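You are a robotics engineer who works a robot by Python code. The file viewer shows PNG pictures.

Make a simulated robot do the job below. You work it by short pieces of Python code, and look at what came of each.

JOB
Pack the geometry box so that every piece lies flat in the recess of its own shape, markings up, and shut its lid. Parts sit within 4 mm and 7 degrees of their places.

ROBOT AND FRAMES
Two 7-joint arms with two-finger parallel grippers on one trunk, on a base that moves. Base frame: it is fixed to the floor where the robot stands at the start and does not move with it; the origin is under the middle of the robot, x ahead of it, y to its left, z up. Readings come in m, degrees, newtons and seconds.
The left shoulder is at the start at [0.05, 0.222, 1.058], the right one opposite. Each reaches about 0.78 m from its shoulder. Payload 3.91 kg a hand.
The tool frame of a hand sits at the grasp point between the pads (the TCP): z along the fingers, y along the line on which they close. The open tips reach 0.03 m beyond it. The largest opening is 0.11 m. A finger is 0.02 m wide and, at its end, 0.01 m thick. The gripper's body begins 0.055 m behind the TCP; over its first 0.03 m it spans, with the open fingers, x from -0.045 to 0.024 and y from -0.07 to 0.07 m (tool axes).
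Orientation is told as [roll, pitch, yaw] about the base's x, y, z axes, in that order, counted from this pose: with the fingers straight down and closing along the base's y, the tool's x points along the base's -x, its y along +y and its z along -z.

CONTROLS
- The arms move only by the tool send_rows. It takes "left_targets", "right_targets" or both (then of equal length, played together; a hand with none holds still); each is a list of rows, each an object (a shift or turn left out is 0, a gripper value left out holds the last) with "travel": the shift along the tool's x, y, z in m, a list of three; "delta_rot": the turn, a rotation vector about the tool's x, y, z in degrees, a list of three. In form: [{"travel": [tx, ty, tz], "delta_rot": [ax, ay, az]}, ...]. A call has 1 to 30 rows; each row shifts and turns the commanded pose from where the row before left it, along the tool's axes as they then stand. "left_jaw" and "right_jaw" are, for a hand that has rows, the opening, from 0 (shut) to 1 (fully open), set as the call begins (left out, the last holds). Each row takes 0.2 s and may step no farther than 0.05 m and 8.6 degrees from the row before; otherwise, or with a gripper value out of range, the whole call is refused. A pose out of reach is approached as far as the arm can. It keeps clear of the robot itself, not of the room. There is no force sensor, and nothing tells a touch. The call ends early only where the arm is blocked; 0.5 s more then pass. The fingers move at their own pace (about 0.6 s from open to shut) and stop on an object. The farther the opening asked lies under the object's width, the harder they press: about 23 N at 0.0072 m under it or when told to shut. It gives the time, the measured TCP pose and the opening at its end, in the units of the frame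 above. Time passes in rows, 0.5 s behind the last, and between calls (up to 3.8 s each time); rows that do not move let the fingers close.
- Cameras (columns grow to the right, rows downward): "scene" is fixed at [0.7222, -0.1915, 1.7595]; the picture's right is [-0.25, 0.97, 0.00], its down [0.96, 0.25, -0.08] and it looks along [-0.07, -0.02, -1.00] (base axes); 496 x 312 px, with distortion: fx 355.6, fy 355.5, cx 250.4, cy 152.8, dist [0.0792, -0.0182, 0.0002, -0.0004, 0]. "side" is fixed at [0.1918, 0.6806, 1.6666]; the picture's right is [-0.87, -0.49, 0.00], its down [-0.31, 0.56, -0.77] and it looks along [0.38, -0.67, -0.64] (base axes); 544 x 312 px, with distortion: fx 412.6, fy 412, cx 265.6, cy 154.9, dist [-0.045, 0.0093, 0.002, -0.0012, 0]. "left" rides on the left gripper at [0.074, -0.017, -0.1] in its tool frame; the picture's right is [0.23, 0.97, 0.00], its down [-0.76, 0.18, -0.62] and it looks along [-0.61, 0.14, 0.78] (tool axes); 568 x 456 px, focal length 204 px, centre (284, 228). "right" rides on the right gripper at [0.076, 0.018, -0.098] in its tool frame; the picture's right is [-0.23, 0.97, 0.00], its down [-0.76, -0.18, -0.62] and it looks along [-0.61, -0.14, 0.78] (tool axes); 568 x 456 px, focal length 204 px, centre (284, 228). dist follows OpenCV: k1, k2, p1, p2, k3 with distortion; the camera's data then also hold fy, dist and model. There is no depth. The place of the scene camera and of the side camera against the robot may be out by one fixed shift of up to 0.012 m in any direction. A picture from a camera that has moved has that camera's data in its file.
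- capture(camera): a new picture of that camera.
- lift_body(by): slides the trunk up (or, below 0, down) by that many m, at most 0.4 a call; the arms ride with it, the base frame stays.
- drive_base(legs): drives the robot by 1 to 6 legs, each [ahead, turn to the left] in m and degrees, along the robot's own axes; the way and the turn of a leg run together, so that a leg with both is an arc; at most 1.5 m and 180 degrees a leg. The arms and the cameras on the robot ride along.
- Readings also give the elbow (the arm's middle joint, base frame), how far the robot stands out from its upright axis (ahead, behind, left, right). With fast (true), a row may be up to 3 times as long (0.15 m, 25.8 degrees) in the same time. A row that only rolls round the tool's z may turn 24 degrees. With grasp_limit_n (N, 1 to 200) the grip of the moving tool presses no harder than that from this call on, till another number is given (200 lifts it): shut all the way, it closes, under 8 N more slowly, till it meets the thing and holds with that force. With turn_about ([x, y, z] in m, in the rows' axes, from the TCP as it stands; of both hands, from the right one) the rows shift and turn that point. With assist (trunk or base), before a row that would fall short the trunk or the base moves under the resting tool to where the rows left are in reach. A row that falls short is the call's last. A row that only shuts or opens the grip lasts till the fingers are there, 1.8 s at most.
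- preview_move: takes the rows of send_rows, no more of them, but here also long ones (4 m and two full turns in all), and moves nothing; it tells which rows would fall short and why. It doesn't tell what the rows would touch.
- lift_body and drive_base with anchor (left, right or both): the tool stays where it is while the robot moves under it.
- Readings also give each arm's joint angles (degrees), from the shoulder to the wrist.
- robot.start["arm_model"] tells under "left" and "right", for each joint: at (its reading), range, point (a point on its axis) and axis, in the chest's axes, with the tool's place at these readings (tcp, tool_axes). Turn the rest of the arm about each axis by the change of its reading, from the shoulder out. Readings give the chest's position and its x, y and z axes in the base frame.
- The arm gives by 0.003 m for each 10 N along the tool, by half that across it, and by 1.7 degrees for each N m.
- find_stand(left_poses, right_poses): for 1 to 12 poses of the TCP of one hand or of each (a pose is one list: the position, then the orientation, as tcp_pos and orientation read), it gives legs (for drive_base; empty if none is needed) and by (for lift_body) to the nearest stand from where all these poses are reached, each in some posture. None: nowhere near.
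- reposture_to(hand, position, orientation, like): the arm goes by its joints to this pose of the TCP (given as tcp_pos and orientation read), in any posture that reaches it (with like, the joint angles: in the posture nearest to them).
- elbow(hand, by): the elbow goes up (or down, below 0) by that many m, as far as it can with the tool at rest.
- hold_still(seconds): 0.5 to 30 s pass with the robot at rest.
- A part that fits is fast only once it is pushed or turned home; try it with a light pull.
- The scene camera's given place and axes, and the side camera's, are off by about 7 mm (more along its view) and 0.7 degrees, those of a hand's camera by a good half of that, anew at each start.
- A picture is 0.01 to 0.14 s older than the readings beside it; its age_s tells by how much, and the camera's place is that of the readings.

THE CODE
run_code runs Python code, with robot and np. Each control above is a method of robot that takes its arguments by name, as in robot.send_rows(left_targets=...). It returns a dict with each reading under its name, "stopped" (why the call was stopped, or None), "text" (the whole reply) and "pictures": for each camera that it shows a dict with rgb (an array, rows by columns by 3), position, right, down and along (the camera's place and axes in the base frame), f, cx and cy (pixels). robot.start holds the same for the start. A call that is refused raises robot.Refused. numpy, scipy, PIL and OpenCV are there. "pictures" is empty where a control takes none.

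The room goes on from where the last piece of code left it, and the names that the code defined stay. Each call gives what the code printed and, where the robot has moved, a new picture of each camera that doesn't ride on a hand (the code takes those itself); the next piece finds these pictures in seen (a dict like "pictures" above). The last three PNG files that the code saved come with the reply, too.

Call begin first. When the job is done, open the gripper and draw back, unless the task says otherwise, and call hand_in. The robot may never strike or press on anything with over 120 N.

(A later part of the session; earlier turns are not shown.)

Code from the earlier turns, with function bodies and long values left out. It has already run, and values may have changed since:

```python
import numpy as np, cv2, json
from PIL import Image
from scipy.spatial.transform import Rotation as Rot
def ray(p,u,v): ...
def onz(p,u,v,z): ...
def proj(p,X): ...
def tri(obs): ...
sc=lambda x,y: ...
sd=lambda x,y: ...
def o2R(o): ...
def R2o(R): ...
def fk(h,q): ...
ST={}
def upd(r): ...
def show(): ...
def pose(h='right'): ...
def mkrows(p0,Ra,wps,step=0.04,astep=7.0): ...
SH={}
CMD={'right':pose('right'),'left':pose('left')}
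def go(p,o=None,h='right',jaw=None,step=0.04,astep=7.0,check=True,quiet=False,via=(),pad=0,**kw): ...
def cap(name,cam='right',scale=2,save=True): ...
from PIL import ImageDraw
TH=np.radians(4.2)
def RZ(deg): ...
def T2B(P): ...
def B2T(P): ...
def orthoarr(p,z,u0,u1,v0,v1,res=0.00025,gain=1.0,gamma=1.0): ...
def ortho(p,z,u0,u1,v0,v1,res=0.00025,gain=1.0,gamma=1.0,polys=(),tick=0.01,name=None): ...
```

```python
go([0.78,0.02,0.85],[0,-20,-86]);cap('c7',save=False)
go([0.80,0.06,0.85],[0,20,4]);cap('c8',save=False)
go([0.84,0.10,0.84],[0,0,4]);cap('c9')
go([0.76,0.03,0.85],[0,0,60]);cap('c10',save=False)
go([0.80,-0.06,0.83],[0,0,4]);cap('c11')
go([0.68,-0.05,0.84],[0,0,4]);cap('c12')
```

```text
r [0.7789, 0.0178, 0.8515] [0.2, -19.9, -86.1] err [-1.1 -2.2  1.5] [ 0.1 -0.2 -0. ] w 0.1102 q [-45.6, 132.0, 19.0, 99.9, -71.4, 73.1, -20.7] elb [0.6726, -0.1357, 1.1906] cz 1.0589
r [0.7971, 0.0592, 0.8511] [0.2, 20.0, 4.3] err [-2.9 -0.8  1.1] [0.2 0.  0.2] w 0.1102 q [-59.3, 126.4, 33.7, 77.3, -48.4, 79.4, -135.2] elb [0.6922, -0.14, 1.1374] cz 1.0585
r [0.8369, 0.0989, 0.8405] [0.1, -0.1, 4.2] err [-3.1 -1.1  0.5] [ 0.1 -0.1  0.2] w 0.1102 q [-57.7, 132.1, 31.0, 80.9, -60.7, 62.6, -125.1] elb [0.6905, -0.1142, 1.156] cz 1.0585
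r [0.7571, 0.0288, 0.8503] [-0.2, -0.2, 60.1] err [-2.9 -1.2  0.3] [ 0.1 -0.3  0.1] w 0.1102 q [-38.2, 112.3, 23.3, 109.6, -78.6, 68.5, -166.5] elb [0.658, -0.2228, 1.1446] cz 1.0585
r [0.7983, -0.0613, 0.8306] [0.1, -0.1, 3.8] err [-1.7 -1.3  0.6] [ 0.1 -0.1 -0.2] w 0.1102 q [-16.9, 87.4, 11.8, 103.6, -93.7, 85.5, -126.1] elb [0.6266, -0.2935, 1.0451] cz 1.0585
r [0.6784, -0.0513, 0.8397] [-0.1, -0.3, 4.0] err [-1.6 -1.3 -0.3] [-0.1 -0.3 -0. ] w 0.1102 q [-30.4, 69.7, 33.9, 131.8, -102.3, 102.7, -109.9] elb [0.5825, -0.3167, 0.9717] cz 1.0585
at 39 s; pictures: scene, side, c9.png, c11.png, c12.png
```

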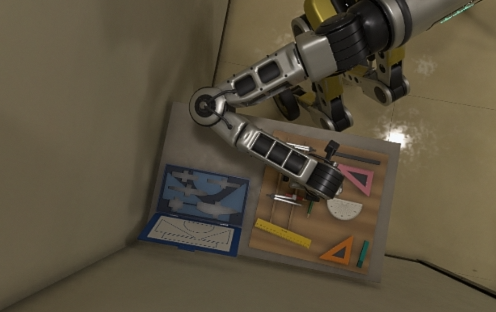

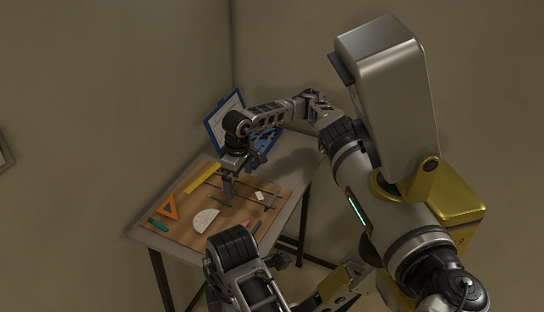

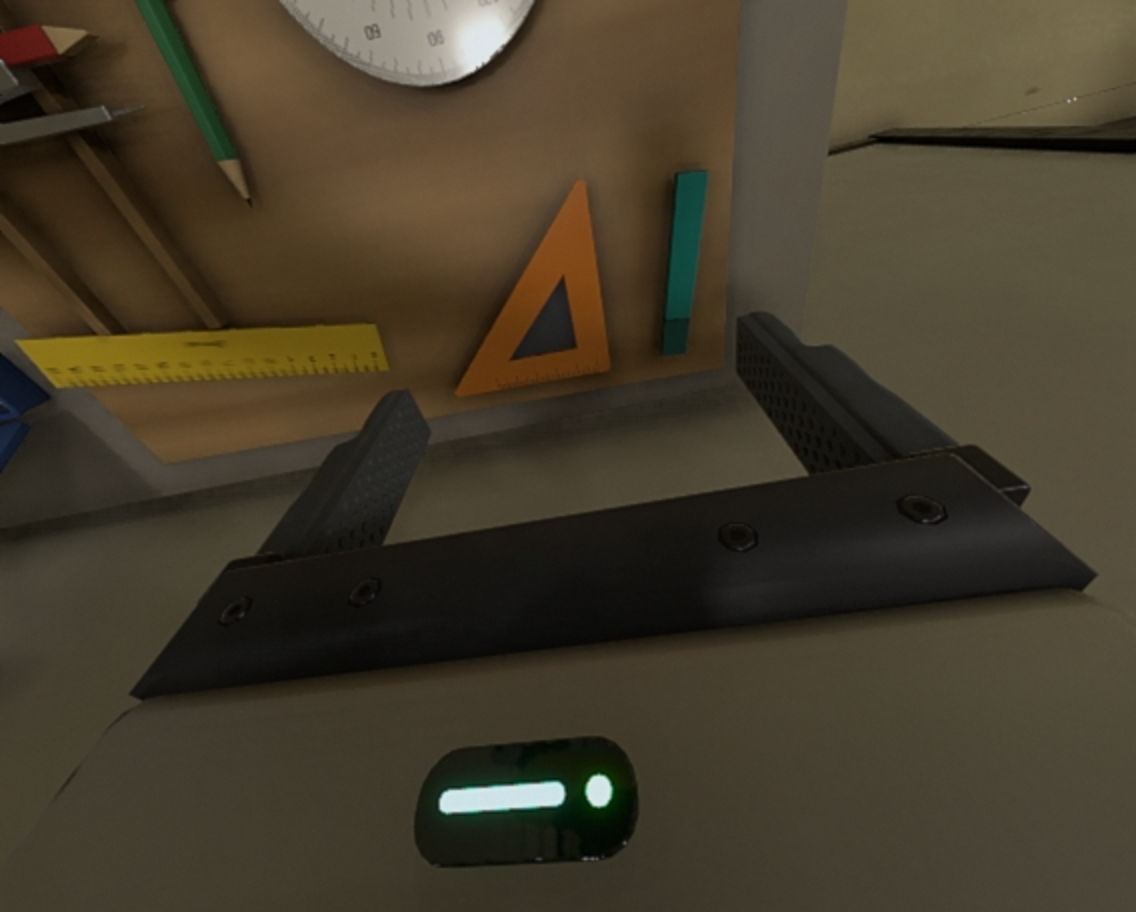

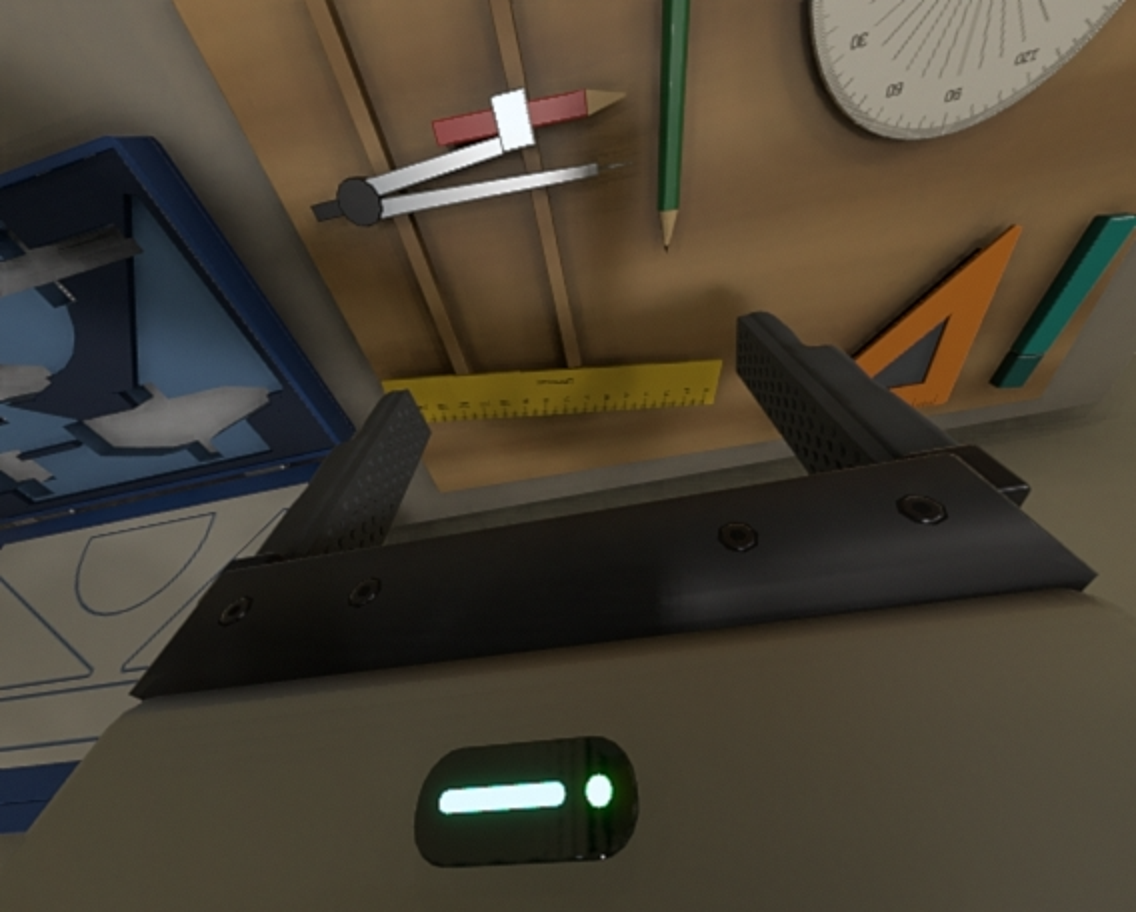

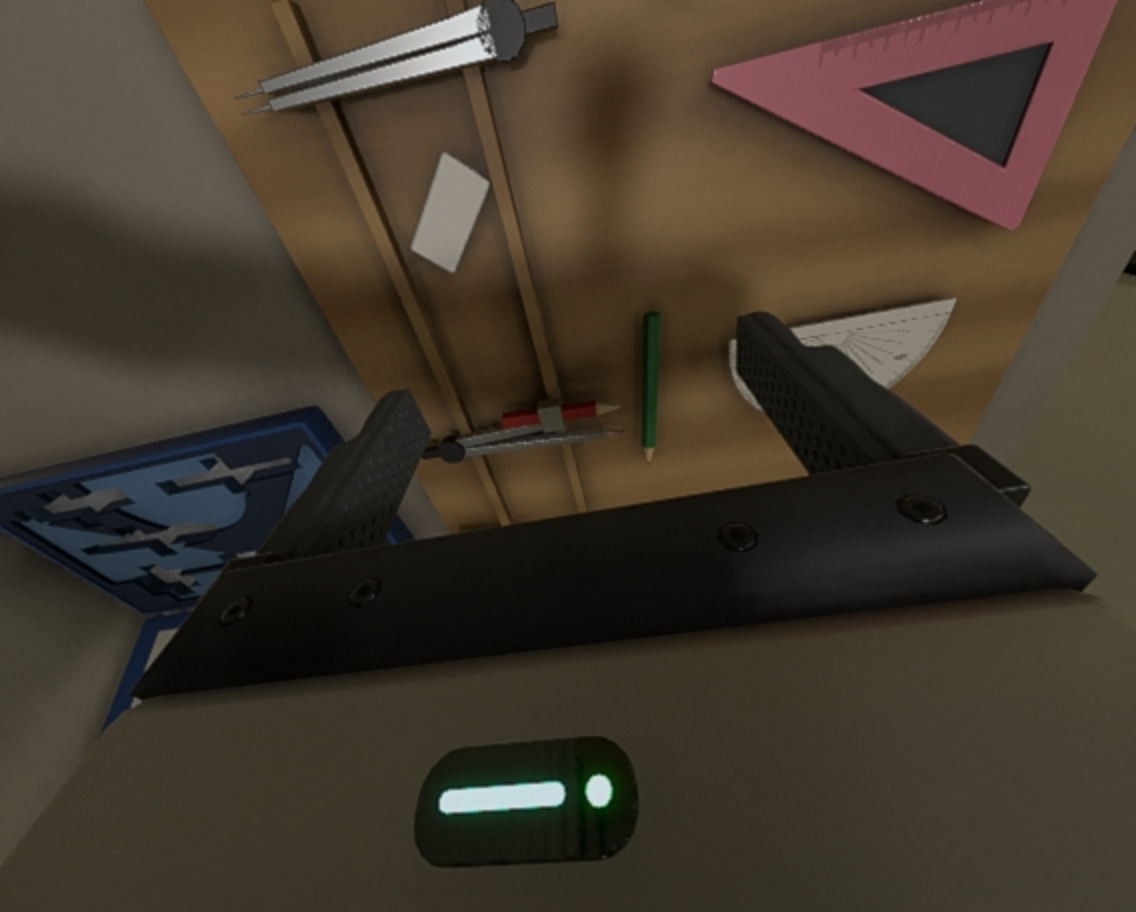

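```python
from scipy.optimize import least_squares
OB={
'rA':dict(s2=(459,353),s3=(691,321),b1=(952,45),c4=(668,97),c5=(628,221),c6=(665,265),c9=(375,324),c11=(722,360)),
'rB':dict(s2=(466,389),s3=(685,361),b1=(969,98),c5=(628,162),c6=(714,264),c9=(389,369),c11=(714,403)),
'rC':dict(s2=(182,366),s3=(407,337),b1=(649,332),c5=(1018,203),c9=(16,340),c11=(382,381),b6=(234,117)),
'rD':dict(s2=(203,402),s3=(418,377),b1=(674,358),c5=(1036,135),c9=(57,388),b6=(193,13)),
'ptip':dict(s2=(378,268),s3=(641,227),c4=(732,255),c5=(692,330),c6=(566,337),c9=(251,206),c11=(667,252),c12=(649,464),b6=(14,276)),
'chead':dict(s2=(119,229),s3=(395,183),b1=(579,204),c4=(1050,348),c5=(934,374),c11=(358,200),c12=(451,449),b6=(280,325),b5=(135,375)),
'o90':dict(s2=(617,375),c4=(414,66),c5=(420,198),c9=(577,347)),
'on':dict(s2=(613,320),c4=(446,172),c5=(439,277),c9=(564,274),c11=(947,316)),
'or':dict(s2=(564,384),c4=(487,41),c5=(487,181),c6=(735,90),c9=(510,360)),
'k30':dict(s1=(474,100),c6=(186,233),c12=(861,89)),
'k90':dict(s1=(614,64),c6=(67,54),c12=(1051,43)),
'k60':dict(s1=(623,163),c6=(146,32),c12=(1005,166)),
'p60':dict(s2=(489,157),s3=(812,97),c4=(576,347),c5=(562,425),c6=(453,195),c9=(373,32),c11=(894,89)),
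'p90':dict(s2=(533,161),s3=(857,101),c4=(541,338),c5=(525,421),c6=(447,137),c9=(436,39),c11=(953,95)),
}
OBS={k:{n:(u/2-.25,v/2-.25) for n,(u,v) in d.items()} for k,d in OB.items()}
def nominal(p):
    C=np.stack([p['right'],p['down'],p['along']],1)
    return p['R'].T@(p['position']-p['tcp']),p['R'].T@C
t_n=np.mean([nominal(p)[0] for p in SH.values()],0);C_n=Rot.from_matrix([nominal(p)[1] for p in SH.values()]).mean().as_matrix()
print(t_n,np.std([nominal(p)[0] for p in SH.values()],0),C_n.round(4))
def mkcam(p,tcp,R,he):
    C=R@Rot.from_rotvec(he[3:6]).as_matrix()@C_n
    q=dict(p);q['position']=tcp+R@(t_n+he[:3]);q['right'],q['down'],q['along']=C.T
    if len(he)>6: q['f']=204.5*(1+he[6])
    return q
def BA(OBS,sig_t=0.0007,sig_r=0.15,sig_px=0.4,ff=False,he0=None):
    views=sorted({n for d in OBS.values() for n in d});pts=list(OBS)
    X0=np.array([tri([(SH[n],*uv) for n,uv in OBS[k].items()])[0] for k in pts])
    x0=np.r_[np.zeros(7) if he0 is None else he0,np.zeros(6*len(views)),X0.ravel()]
    idx={n:[i for i,k in enumerate(pts) if n in OBS[k]] for n in views}
    uvs={n:np.array([OBS[pts[i]][n] for i in idx[n]]) for n in views}
    def cams(x):
        return {n:mkcam(SH[n],SH[n]['tcp']+x[7+6*i:10+6*i],Rot.from_rotvec(x[10+6*i:13+6*i]).as_matrix()@SH[n]['R'],x[:7]) for i,n in enumerate(views)}
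    def f(x):
        cs=cams(x);X=x[7+6*len(views):].reshape(-1,3);r=[]
        for n in views: r.append(((proj(cs[n],X[idx[n]])-uvs[n])/sig_px).ravel())
        d=x[7:7+6*len(views)].reshape(-1,6)
        r+=[(d[:,:3]/sig_t).ravel(),(d[:,3:]/np.radians(sig_r)).ravel(),x[:3]/0.006,x[3:6]/0.012,[x[6]/(0.02 if ff else 1e-5)]]
        return np.concatenate(r)
    s=least_squares(f,x0,loss='soft_l1',f_scale=1.5,x_scale=np.r_[np.full(len(x0),1e-3)])
    cov=np.linalg.inv(s.jac.T@s.jac);sd=np.sqrt(np.diag(cov))
    x=s.x;n=2*sum(len(d) for d in OBS.values())
    print('rms px',np.sqrt(np.mean(f(x)[:n]**2))*sig_px,'he t',(x[:3]*1000).round(2),(sd[:3]*1000).round(2),'r',np.degrees(x[3:6]).round(2),np.degrees(sd[3:6]).round(2),'f',x[6])
    return x[:7],cams(x),dict(zip(pts,x[7+6*len(views):].reshape(-1,3))),dict(zip(views,x[7:7+6*len(views)].reshape(-1,6)))
HE,CAM,PT,DV=BA(OBS,ff=True)
HE,CAM,PT,DV=BA(OBS)
for k,v in PT.items(): print(k,(B2T(v)*1000).round(1))
for k,v in DV.items(): print(k,(v[:3]*1000).round(1),np.degrees(v[3:]).round(2))
tc=mkcam(SH['c12'],np.zeros(3),np.eye(3),HE)
print(proj(tc,[[.01,.055,.03],[-.01,.055,.03],[.01,-.055,.03],[-.01,-.055,.03]])*2+.5)
```

```text
[ 0.07591985  0.01759467 -0.09786516] [0.00087489 0.00083636 0.00086625] [[-2.273e-01 -7.615e-01 -6.070e-01]
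 [ 9.738e-01 -1.778e-01 -1.416e-01]
 [-1.000e-04 -6.233e-01  7.820e-01]]
rms px 0.30277385931870526 he t [-9.93 -4.03  1.3 ] [0.91 0.51 1.89] r [-0.56  0.03 -0.27] [0.1  0.17 0.12] f 0.0036965096107542416
rms px 0.30215804336194946 he t [-10.45  -4.23   1.55] [0.64 0.45 1.86] r [-0.59  0.07 -0.27] [0.09 0.16 0.12] f 1.7737053942654095e-08
rA [825.7 -52.1 746. ]
rB [848.8 -56.6 746.4]
rC [ 793.5 -208.2  756.4]
rD [ 816.9 -213.3  756.3]
ptip [771.2 -74.3 748.4]
chead [ 727.5 -179.   758.4]
o90 [856.   38.6 753.3]
on [822.7  40.3 753.2]
or [854.5   6.  754.6]
k30 [619.9  11.7 753.9]
k90 [622.1  69.5 752.5]
k60 [654.5  67.7 753.5]
p60 [739.4  -1.3 754.6]
p90 [745.1  17.1 754.6]
b1 [ 0.5 -0.5  0. ] [-0.04 -0.05  0.02]
b5 [-0.2 -0.5 -0.5] [-0.12  0.02  0.03]
b6 [0.  0.1 0.1] [ 0.1  -0.05 -0.05]
c11 [-0.5  0.1 -0.6] [0.03 0.01 0.03]
c12 [0.8 0.1 0.3] [-0.1  -0.06  0.02]
c4 [-0.   0.1 -0.1] [-0.14  0.02 -0.1 ]
c5 [-0.1  0.2 -0. ] [-0.    0.06 -0.08]
c6 [-0.1  0.8 -0. ] [0.09 0.04 0.04]
c9 [ 0.1 -0.   0.9] [0.09 0.03 0.04]
s1 [ 0.8 -0.3 -0.2] [-0.03 -0.08  0.03]
s2 [-0.4 -0.1  0.5] [-0.11  0.04 -0.  ]
s3 [-0.9  0.1 -0.2] [0.   0.06 0.02]
[[734.67702696 316.44532143]
 [733.27623378 373.41890445]
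 [408.14449701 388.00174567]
 [432.64368863 434.00063966]]
at 39 s; pictures: none, as the robot has not moved
```

```python
def zoom(p,u0,v0,u1,v1,sc=8,gain=1.0,gamma=1.0,pts=(),lines=(),name=None,tick=10):
    a=(np.clip(p['rgb']/255.*gain,0,1)**gamma*255).astype(np.uint8)
    I=Image.fromarray(a).crop((u0,v0,u1,v1)).resize(((u1-u0)*sc,(v1-v0)*sc),Image.BICUBIC);d=ImageDraw.Draw(I)
    f=lambda u,v:((u-u0+.5)*sc-.5,(v-v0+.5)*sc-.5)
    for u in range(-(-u0//tick)*tick,u1,tick):
        x=f(u,0)[0];d.line([(x,0),(x,8)],fill='yellow');d.text((x-8,10),str(u),fill='yellow')
    for v in range(-(-v0//tick)*tick,v1,tick):
        y=f(0,v)[1];d.line([(0,y),(8,y)],fill='yellow');d.text((10,y-5),str(v),fill='yellow')
    for u,v in pts:
        x,y=f(u,v);d.ellipse([x-2,y-2,x+2,y+2],outline='red')
    for P,c in lines:
        d.line([f(*a) for a in P],fill=c)
    if name: I.save(name+'.png')
    return I
def stack(ims,name,horizontal=False):
    if horizontal:
        O=Image.new('RGB',(sum(i.width for i in ims),max(i.height for i in ims)));x=0
        for i in ims: O.paste(i,(x,0));x+=i.width
    else:
        O=Image.new('RGB',(max(i.width for i in ims),sum(i.height for i in ims)));y=0
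        for i in ims: O.paste(i,(0,y));y+=i.height
    O.save(name+'.png');return O
def jaw(w,h='right',n=3,**kw):
    r=upd(robot.send_rows(**{h+'_targets':[{'travel':[0,0,0],'delta_rot':[0,0,0]}]*n,h+'_jaw':float(np.clip(w/0.11,0,1))},**kw))
    return ST[h+'_grip_width']
go([0.63,-0.04,0.84],[0,0,-40]);cap('c13',save=False)
go([0.62,-0.25,0.85],[0,0,-86])
ims=[]
for i,w in enumerate([0.11,0.06,0.02,0.0]):
    print(jaw(w,n=5));p=cap('f%d'%i,save=False)
    ww=p['w']/2
    pts=proj(tc,[[x,s*ww,.03] for x in(-.01,.01) for s in(-1,1)])
    ims.append(zoom(p,180,140,420,240,sc=6,gain=2,gamma=0.8,pts=pts))
stack(ims[:2],'a');stack(ims[2:],'b')
```

```text
r [0.6277, -0.0409, 0.8396] [0.0, 0.1, -40.0] err [-2.3 -0.9 -0.4] [0.1 0.1 0. ] w 0.1102 q [-32.9, 70.2, 33.4, 141.9, -101.3, 102.3, -55.7] elb [0.5786, -0.3219, 0.97] cz 1.058
r [0.616, -0.252, 0.853] [0.2, 0.0, -85.9] err [-4. -2.  3.] [ 0.  -0.2  0.1] w 0.1102 q [-58.4, 30.0, 82.1, 134.5, -104.3, 114.6, -66.3] elb [0.373, -0.3598, 0.9255] cz 1.0561
0.1102
0.0596
0.0194
0.0
at 48 s; pictures: scene, side, a.png, b.png
```

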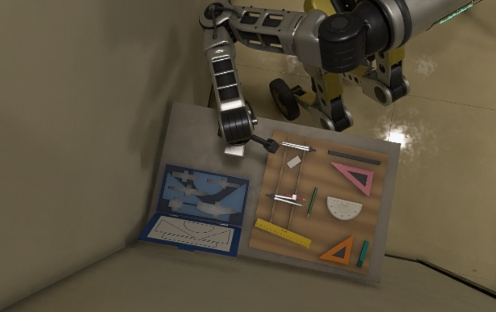

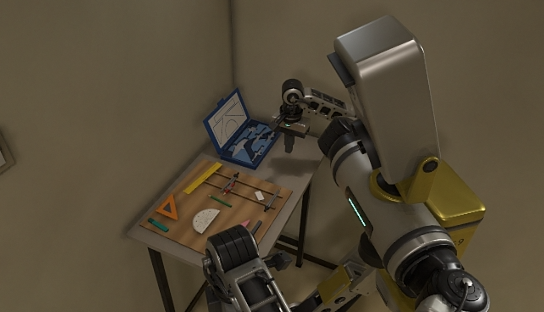

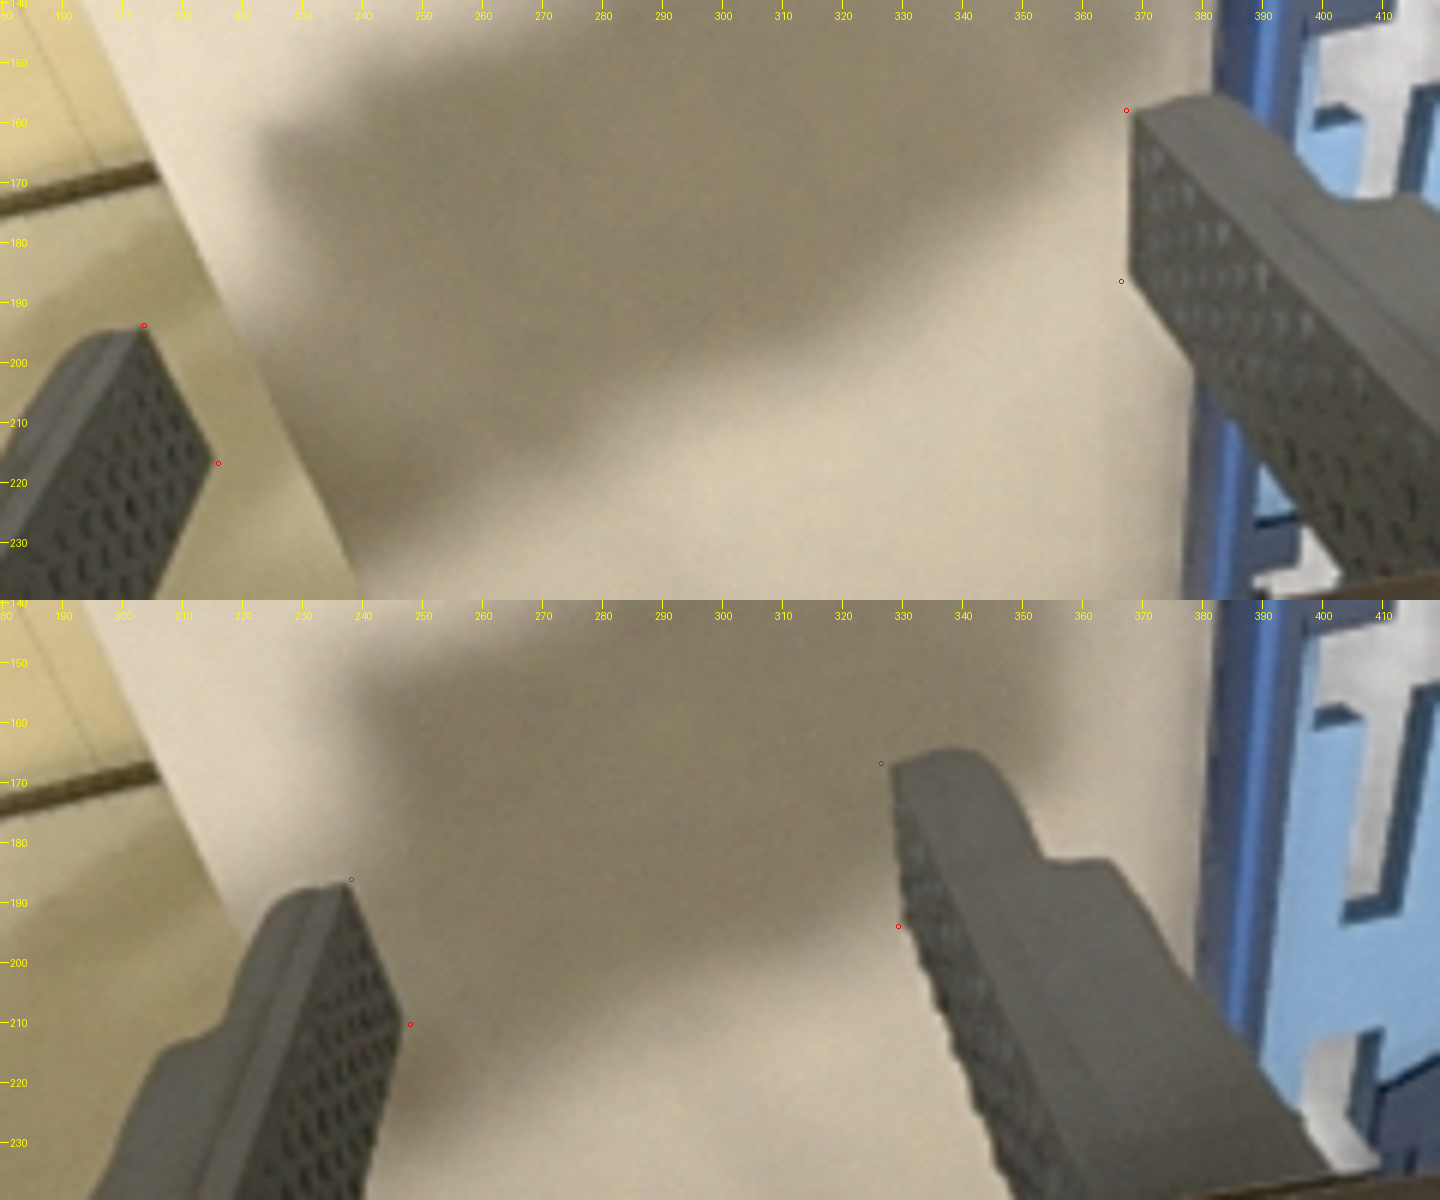

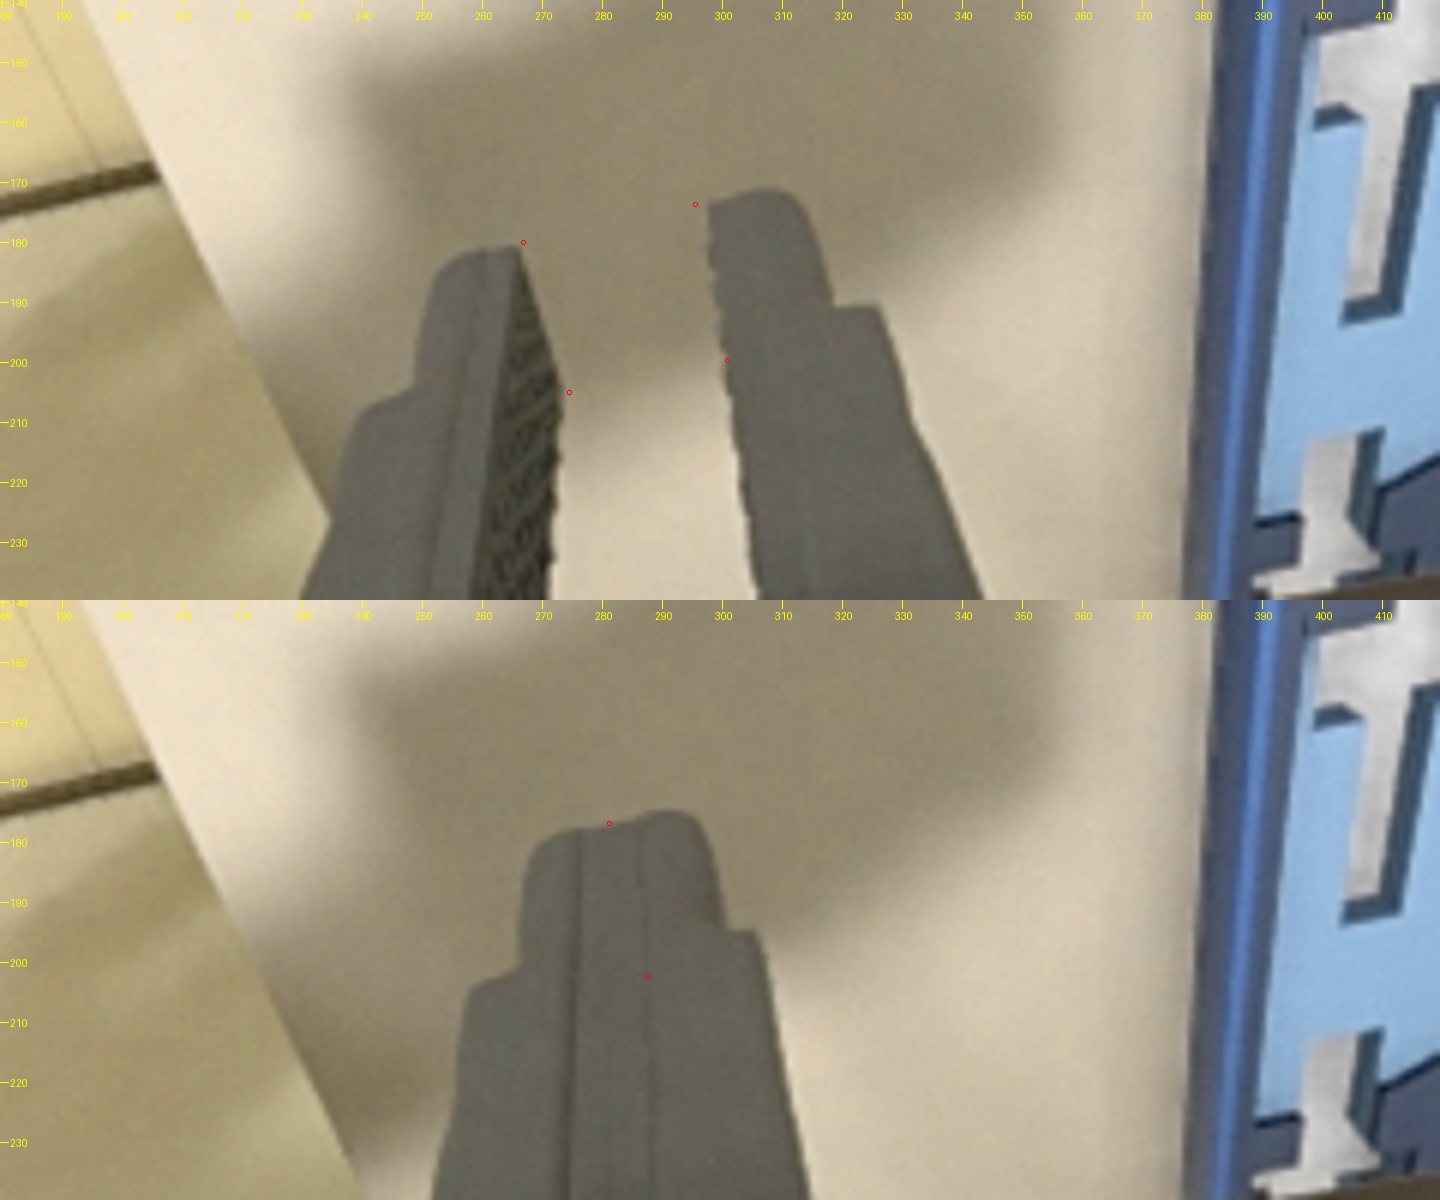

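```python
def elb(by,h='right'):
    r=upd(robot.elbow(hand=h,by=by));pm,Rm=pose(h)
    print('elbow',r['stopped'],ST[h+'_elbow'],ST[h+'_joint angles'],'err',((pm-CMD[h][0])*1000).round(1))
go([0.70,-0.25,0.85],[0,0,-86],jaw=1)
elb(0.3)
def cam(n,he=None):
    if n in CAM and he is None: return CAM[n]
    p=SH[n];return mkcam(p,p['tcp'],p['R'],HE if he is None else he)
for n in('b3','b4','b5'): ortho(cam(n),0.754,0.69,0.86,-0.50,-0.23,res=0.0002,gain=1.8,name='o'+n)
```

```text
r [0.6957, -0.2525, 0.8528] [0.2, -0.1, -85.9] err [-4.3 -2.5  2.8] [-0.1 -0.2  0.1] w 0.11 q [-55.6, 44.8, 76.5, 119.5, -106.0, 111.4, -65.6] elb [0.4506, -0.3641, 0.9405] cz 1.0561
elbow None [0.441, -0.3784, 0.9742] [-66.4, 46.2, 79.6, 119.7, -101.2, 103.7, -63.6] err [-4.3 -1.7  2.2]
at 50 s; pictures: scene, side, ob3.png, ob4.png, ob5.png
```

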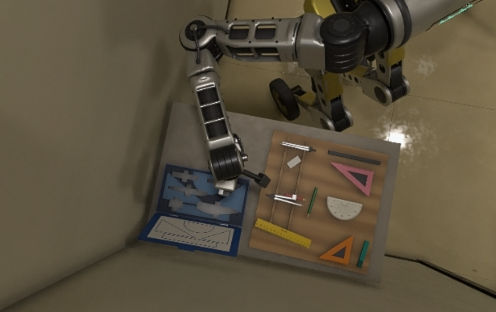

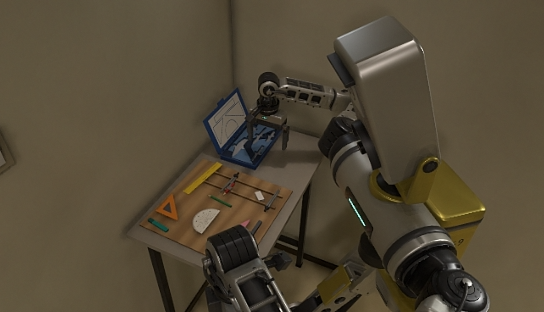

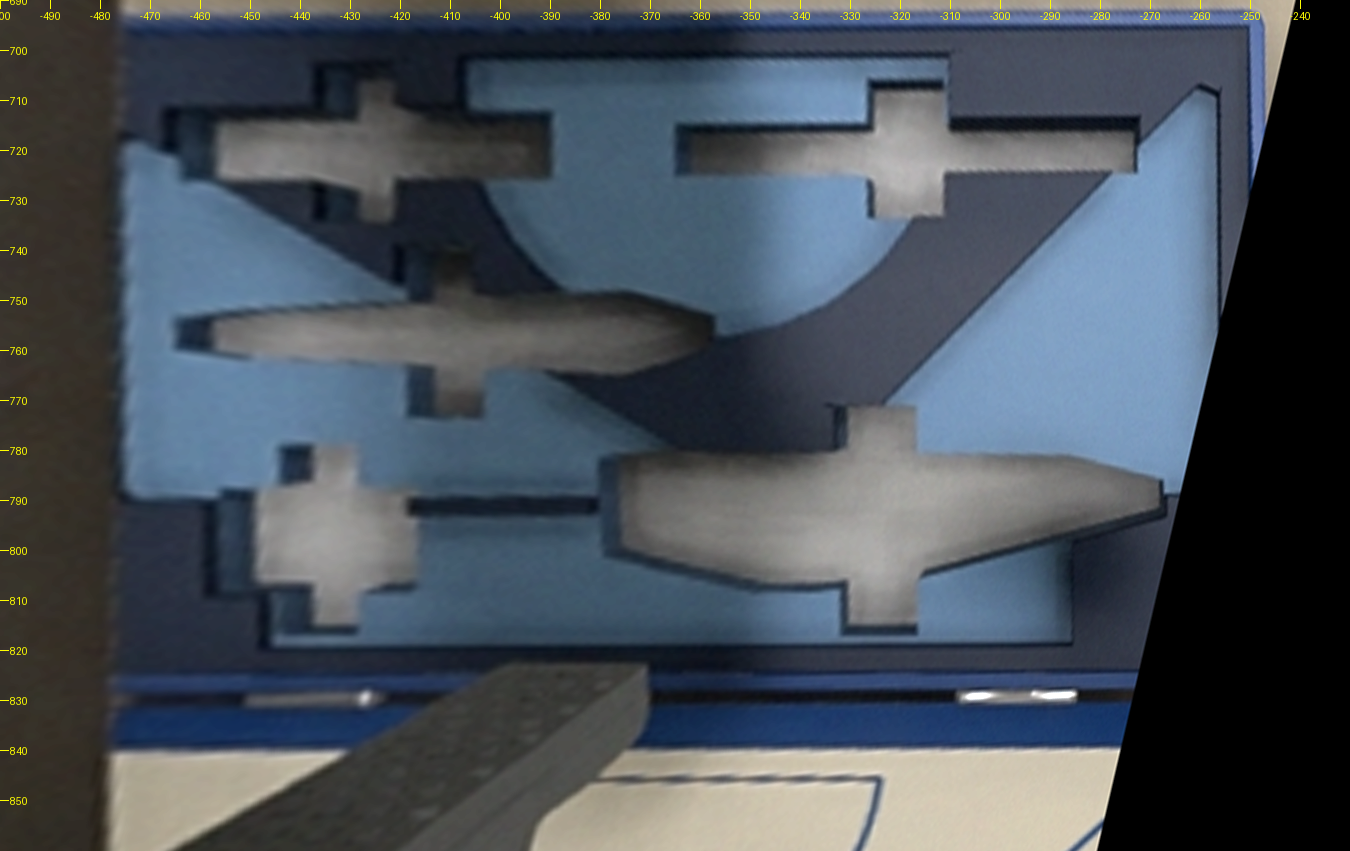

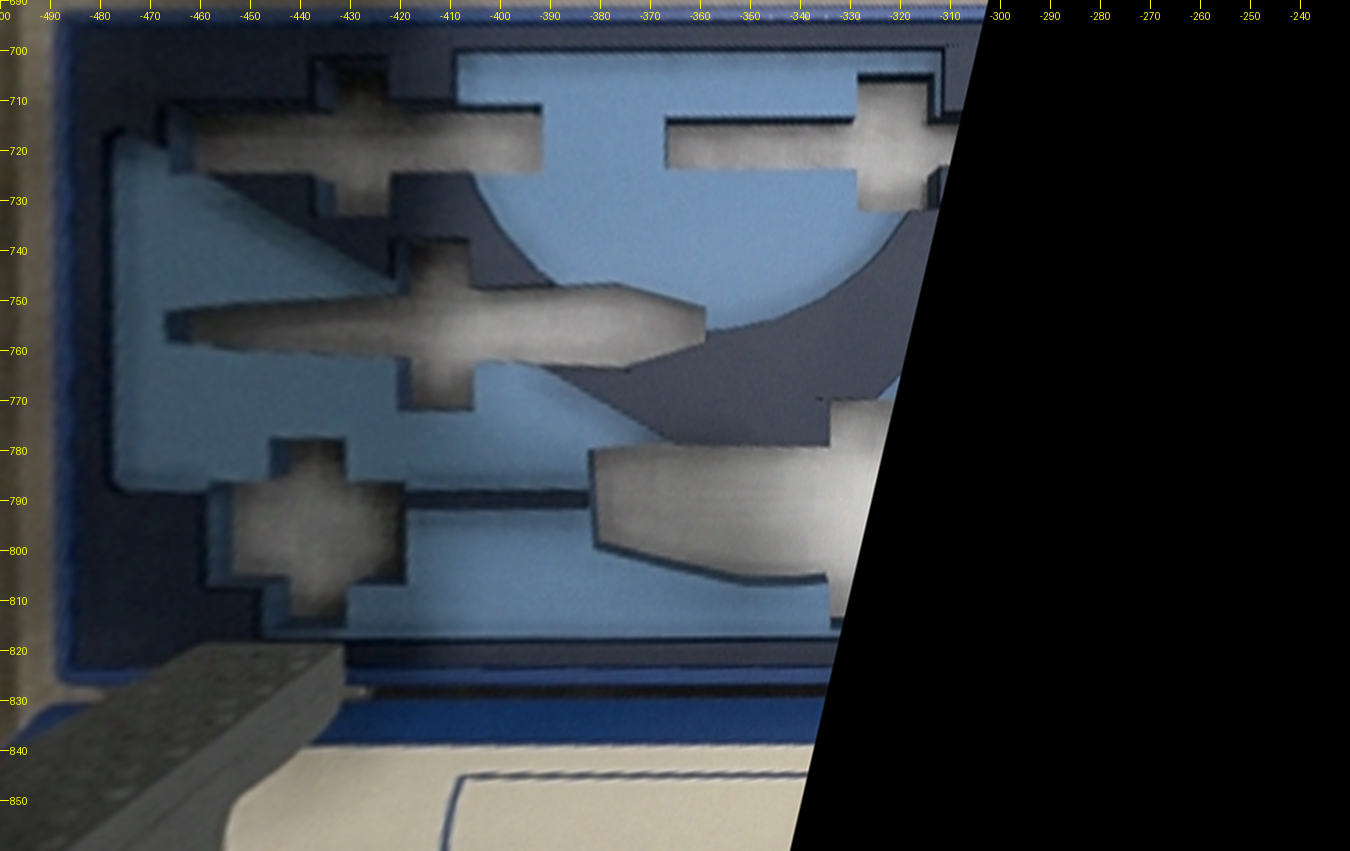

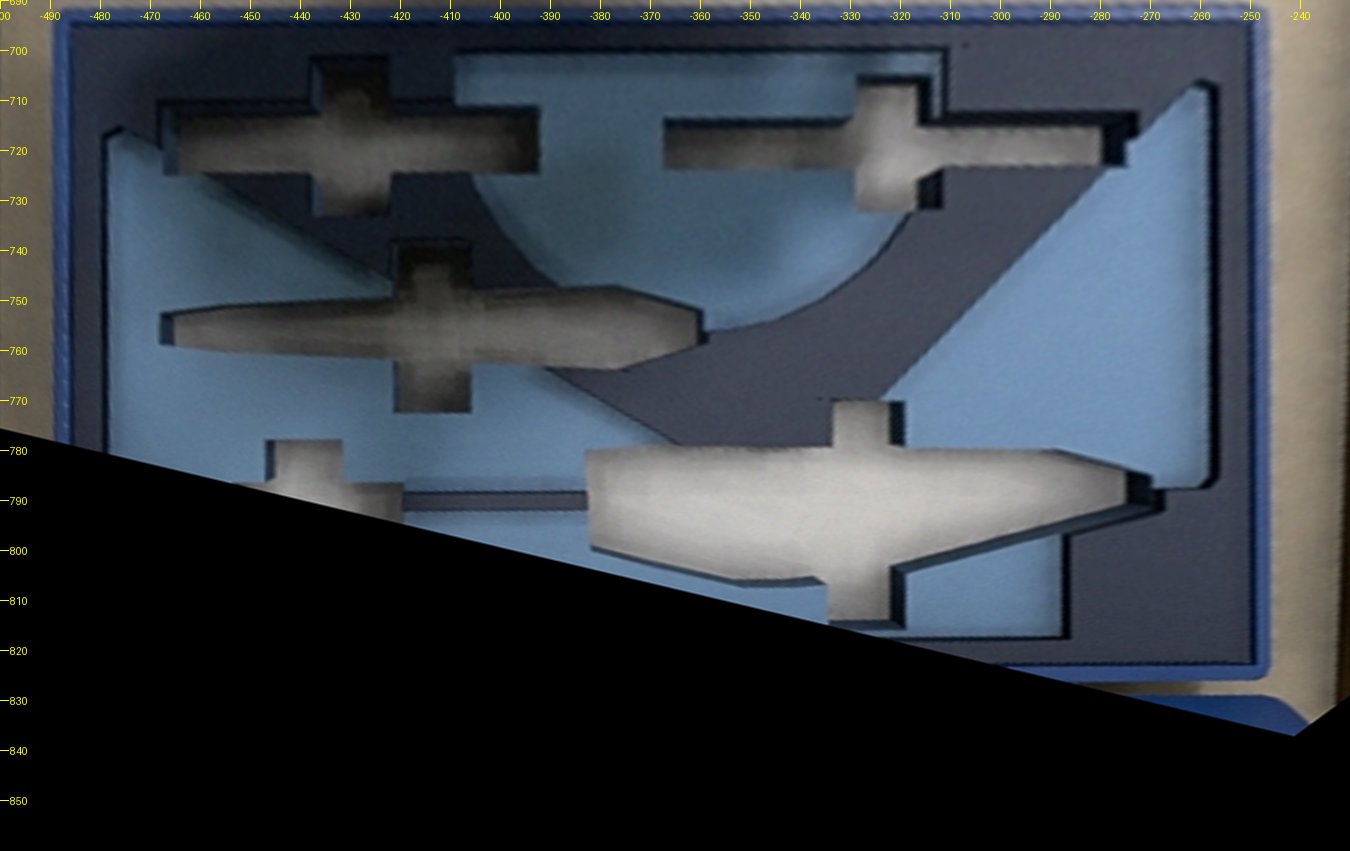

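```python
go([0.79,-0.05,0.87],[0,0,-86])
elb(0.3)
for n in('b6','b2','c11'): ortho(cam(n),0.754,0.69,0.86,-0.50,-0.23,res=0.0002,gain=1.8,name='o'+n)
```

```text
r [0.7864, -0.0497, 0.8735] [0.0, 0.0, -86.1] err [-3.6  0.3  3.5] [ 0.   0.  -0.1] w 0.11 q [-49.0, 89.7, 50.4, 106.6, -89.8, 91.5, -33.1] elb [0.6294, -0.2914, 1.0587] cz 1.0583
elbow None [0.6303, -0.2913, 1.0553] [-49.0, 89.4, 50.6, 106.7, -90.0, 91.5, -33.2] err [-3.8  0.1  3.6]
at 52 s; pictures: scene, side, ob6.png, ob2.png, oc11.png
```

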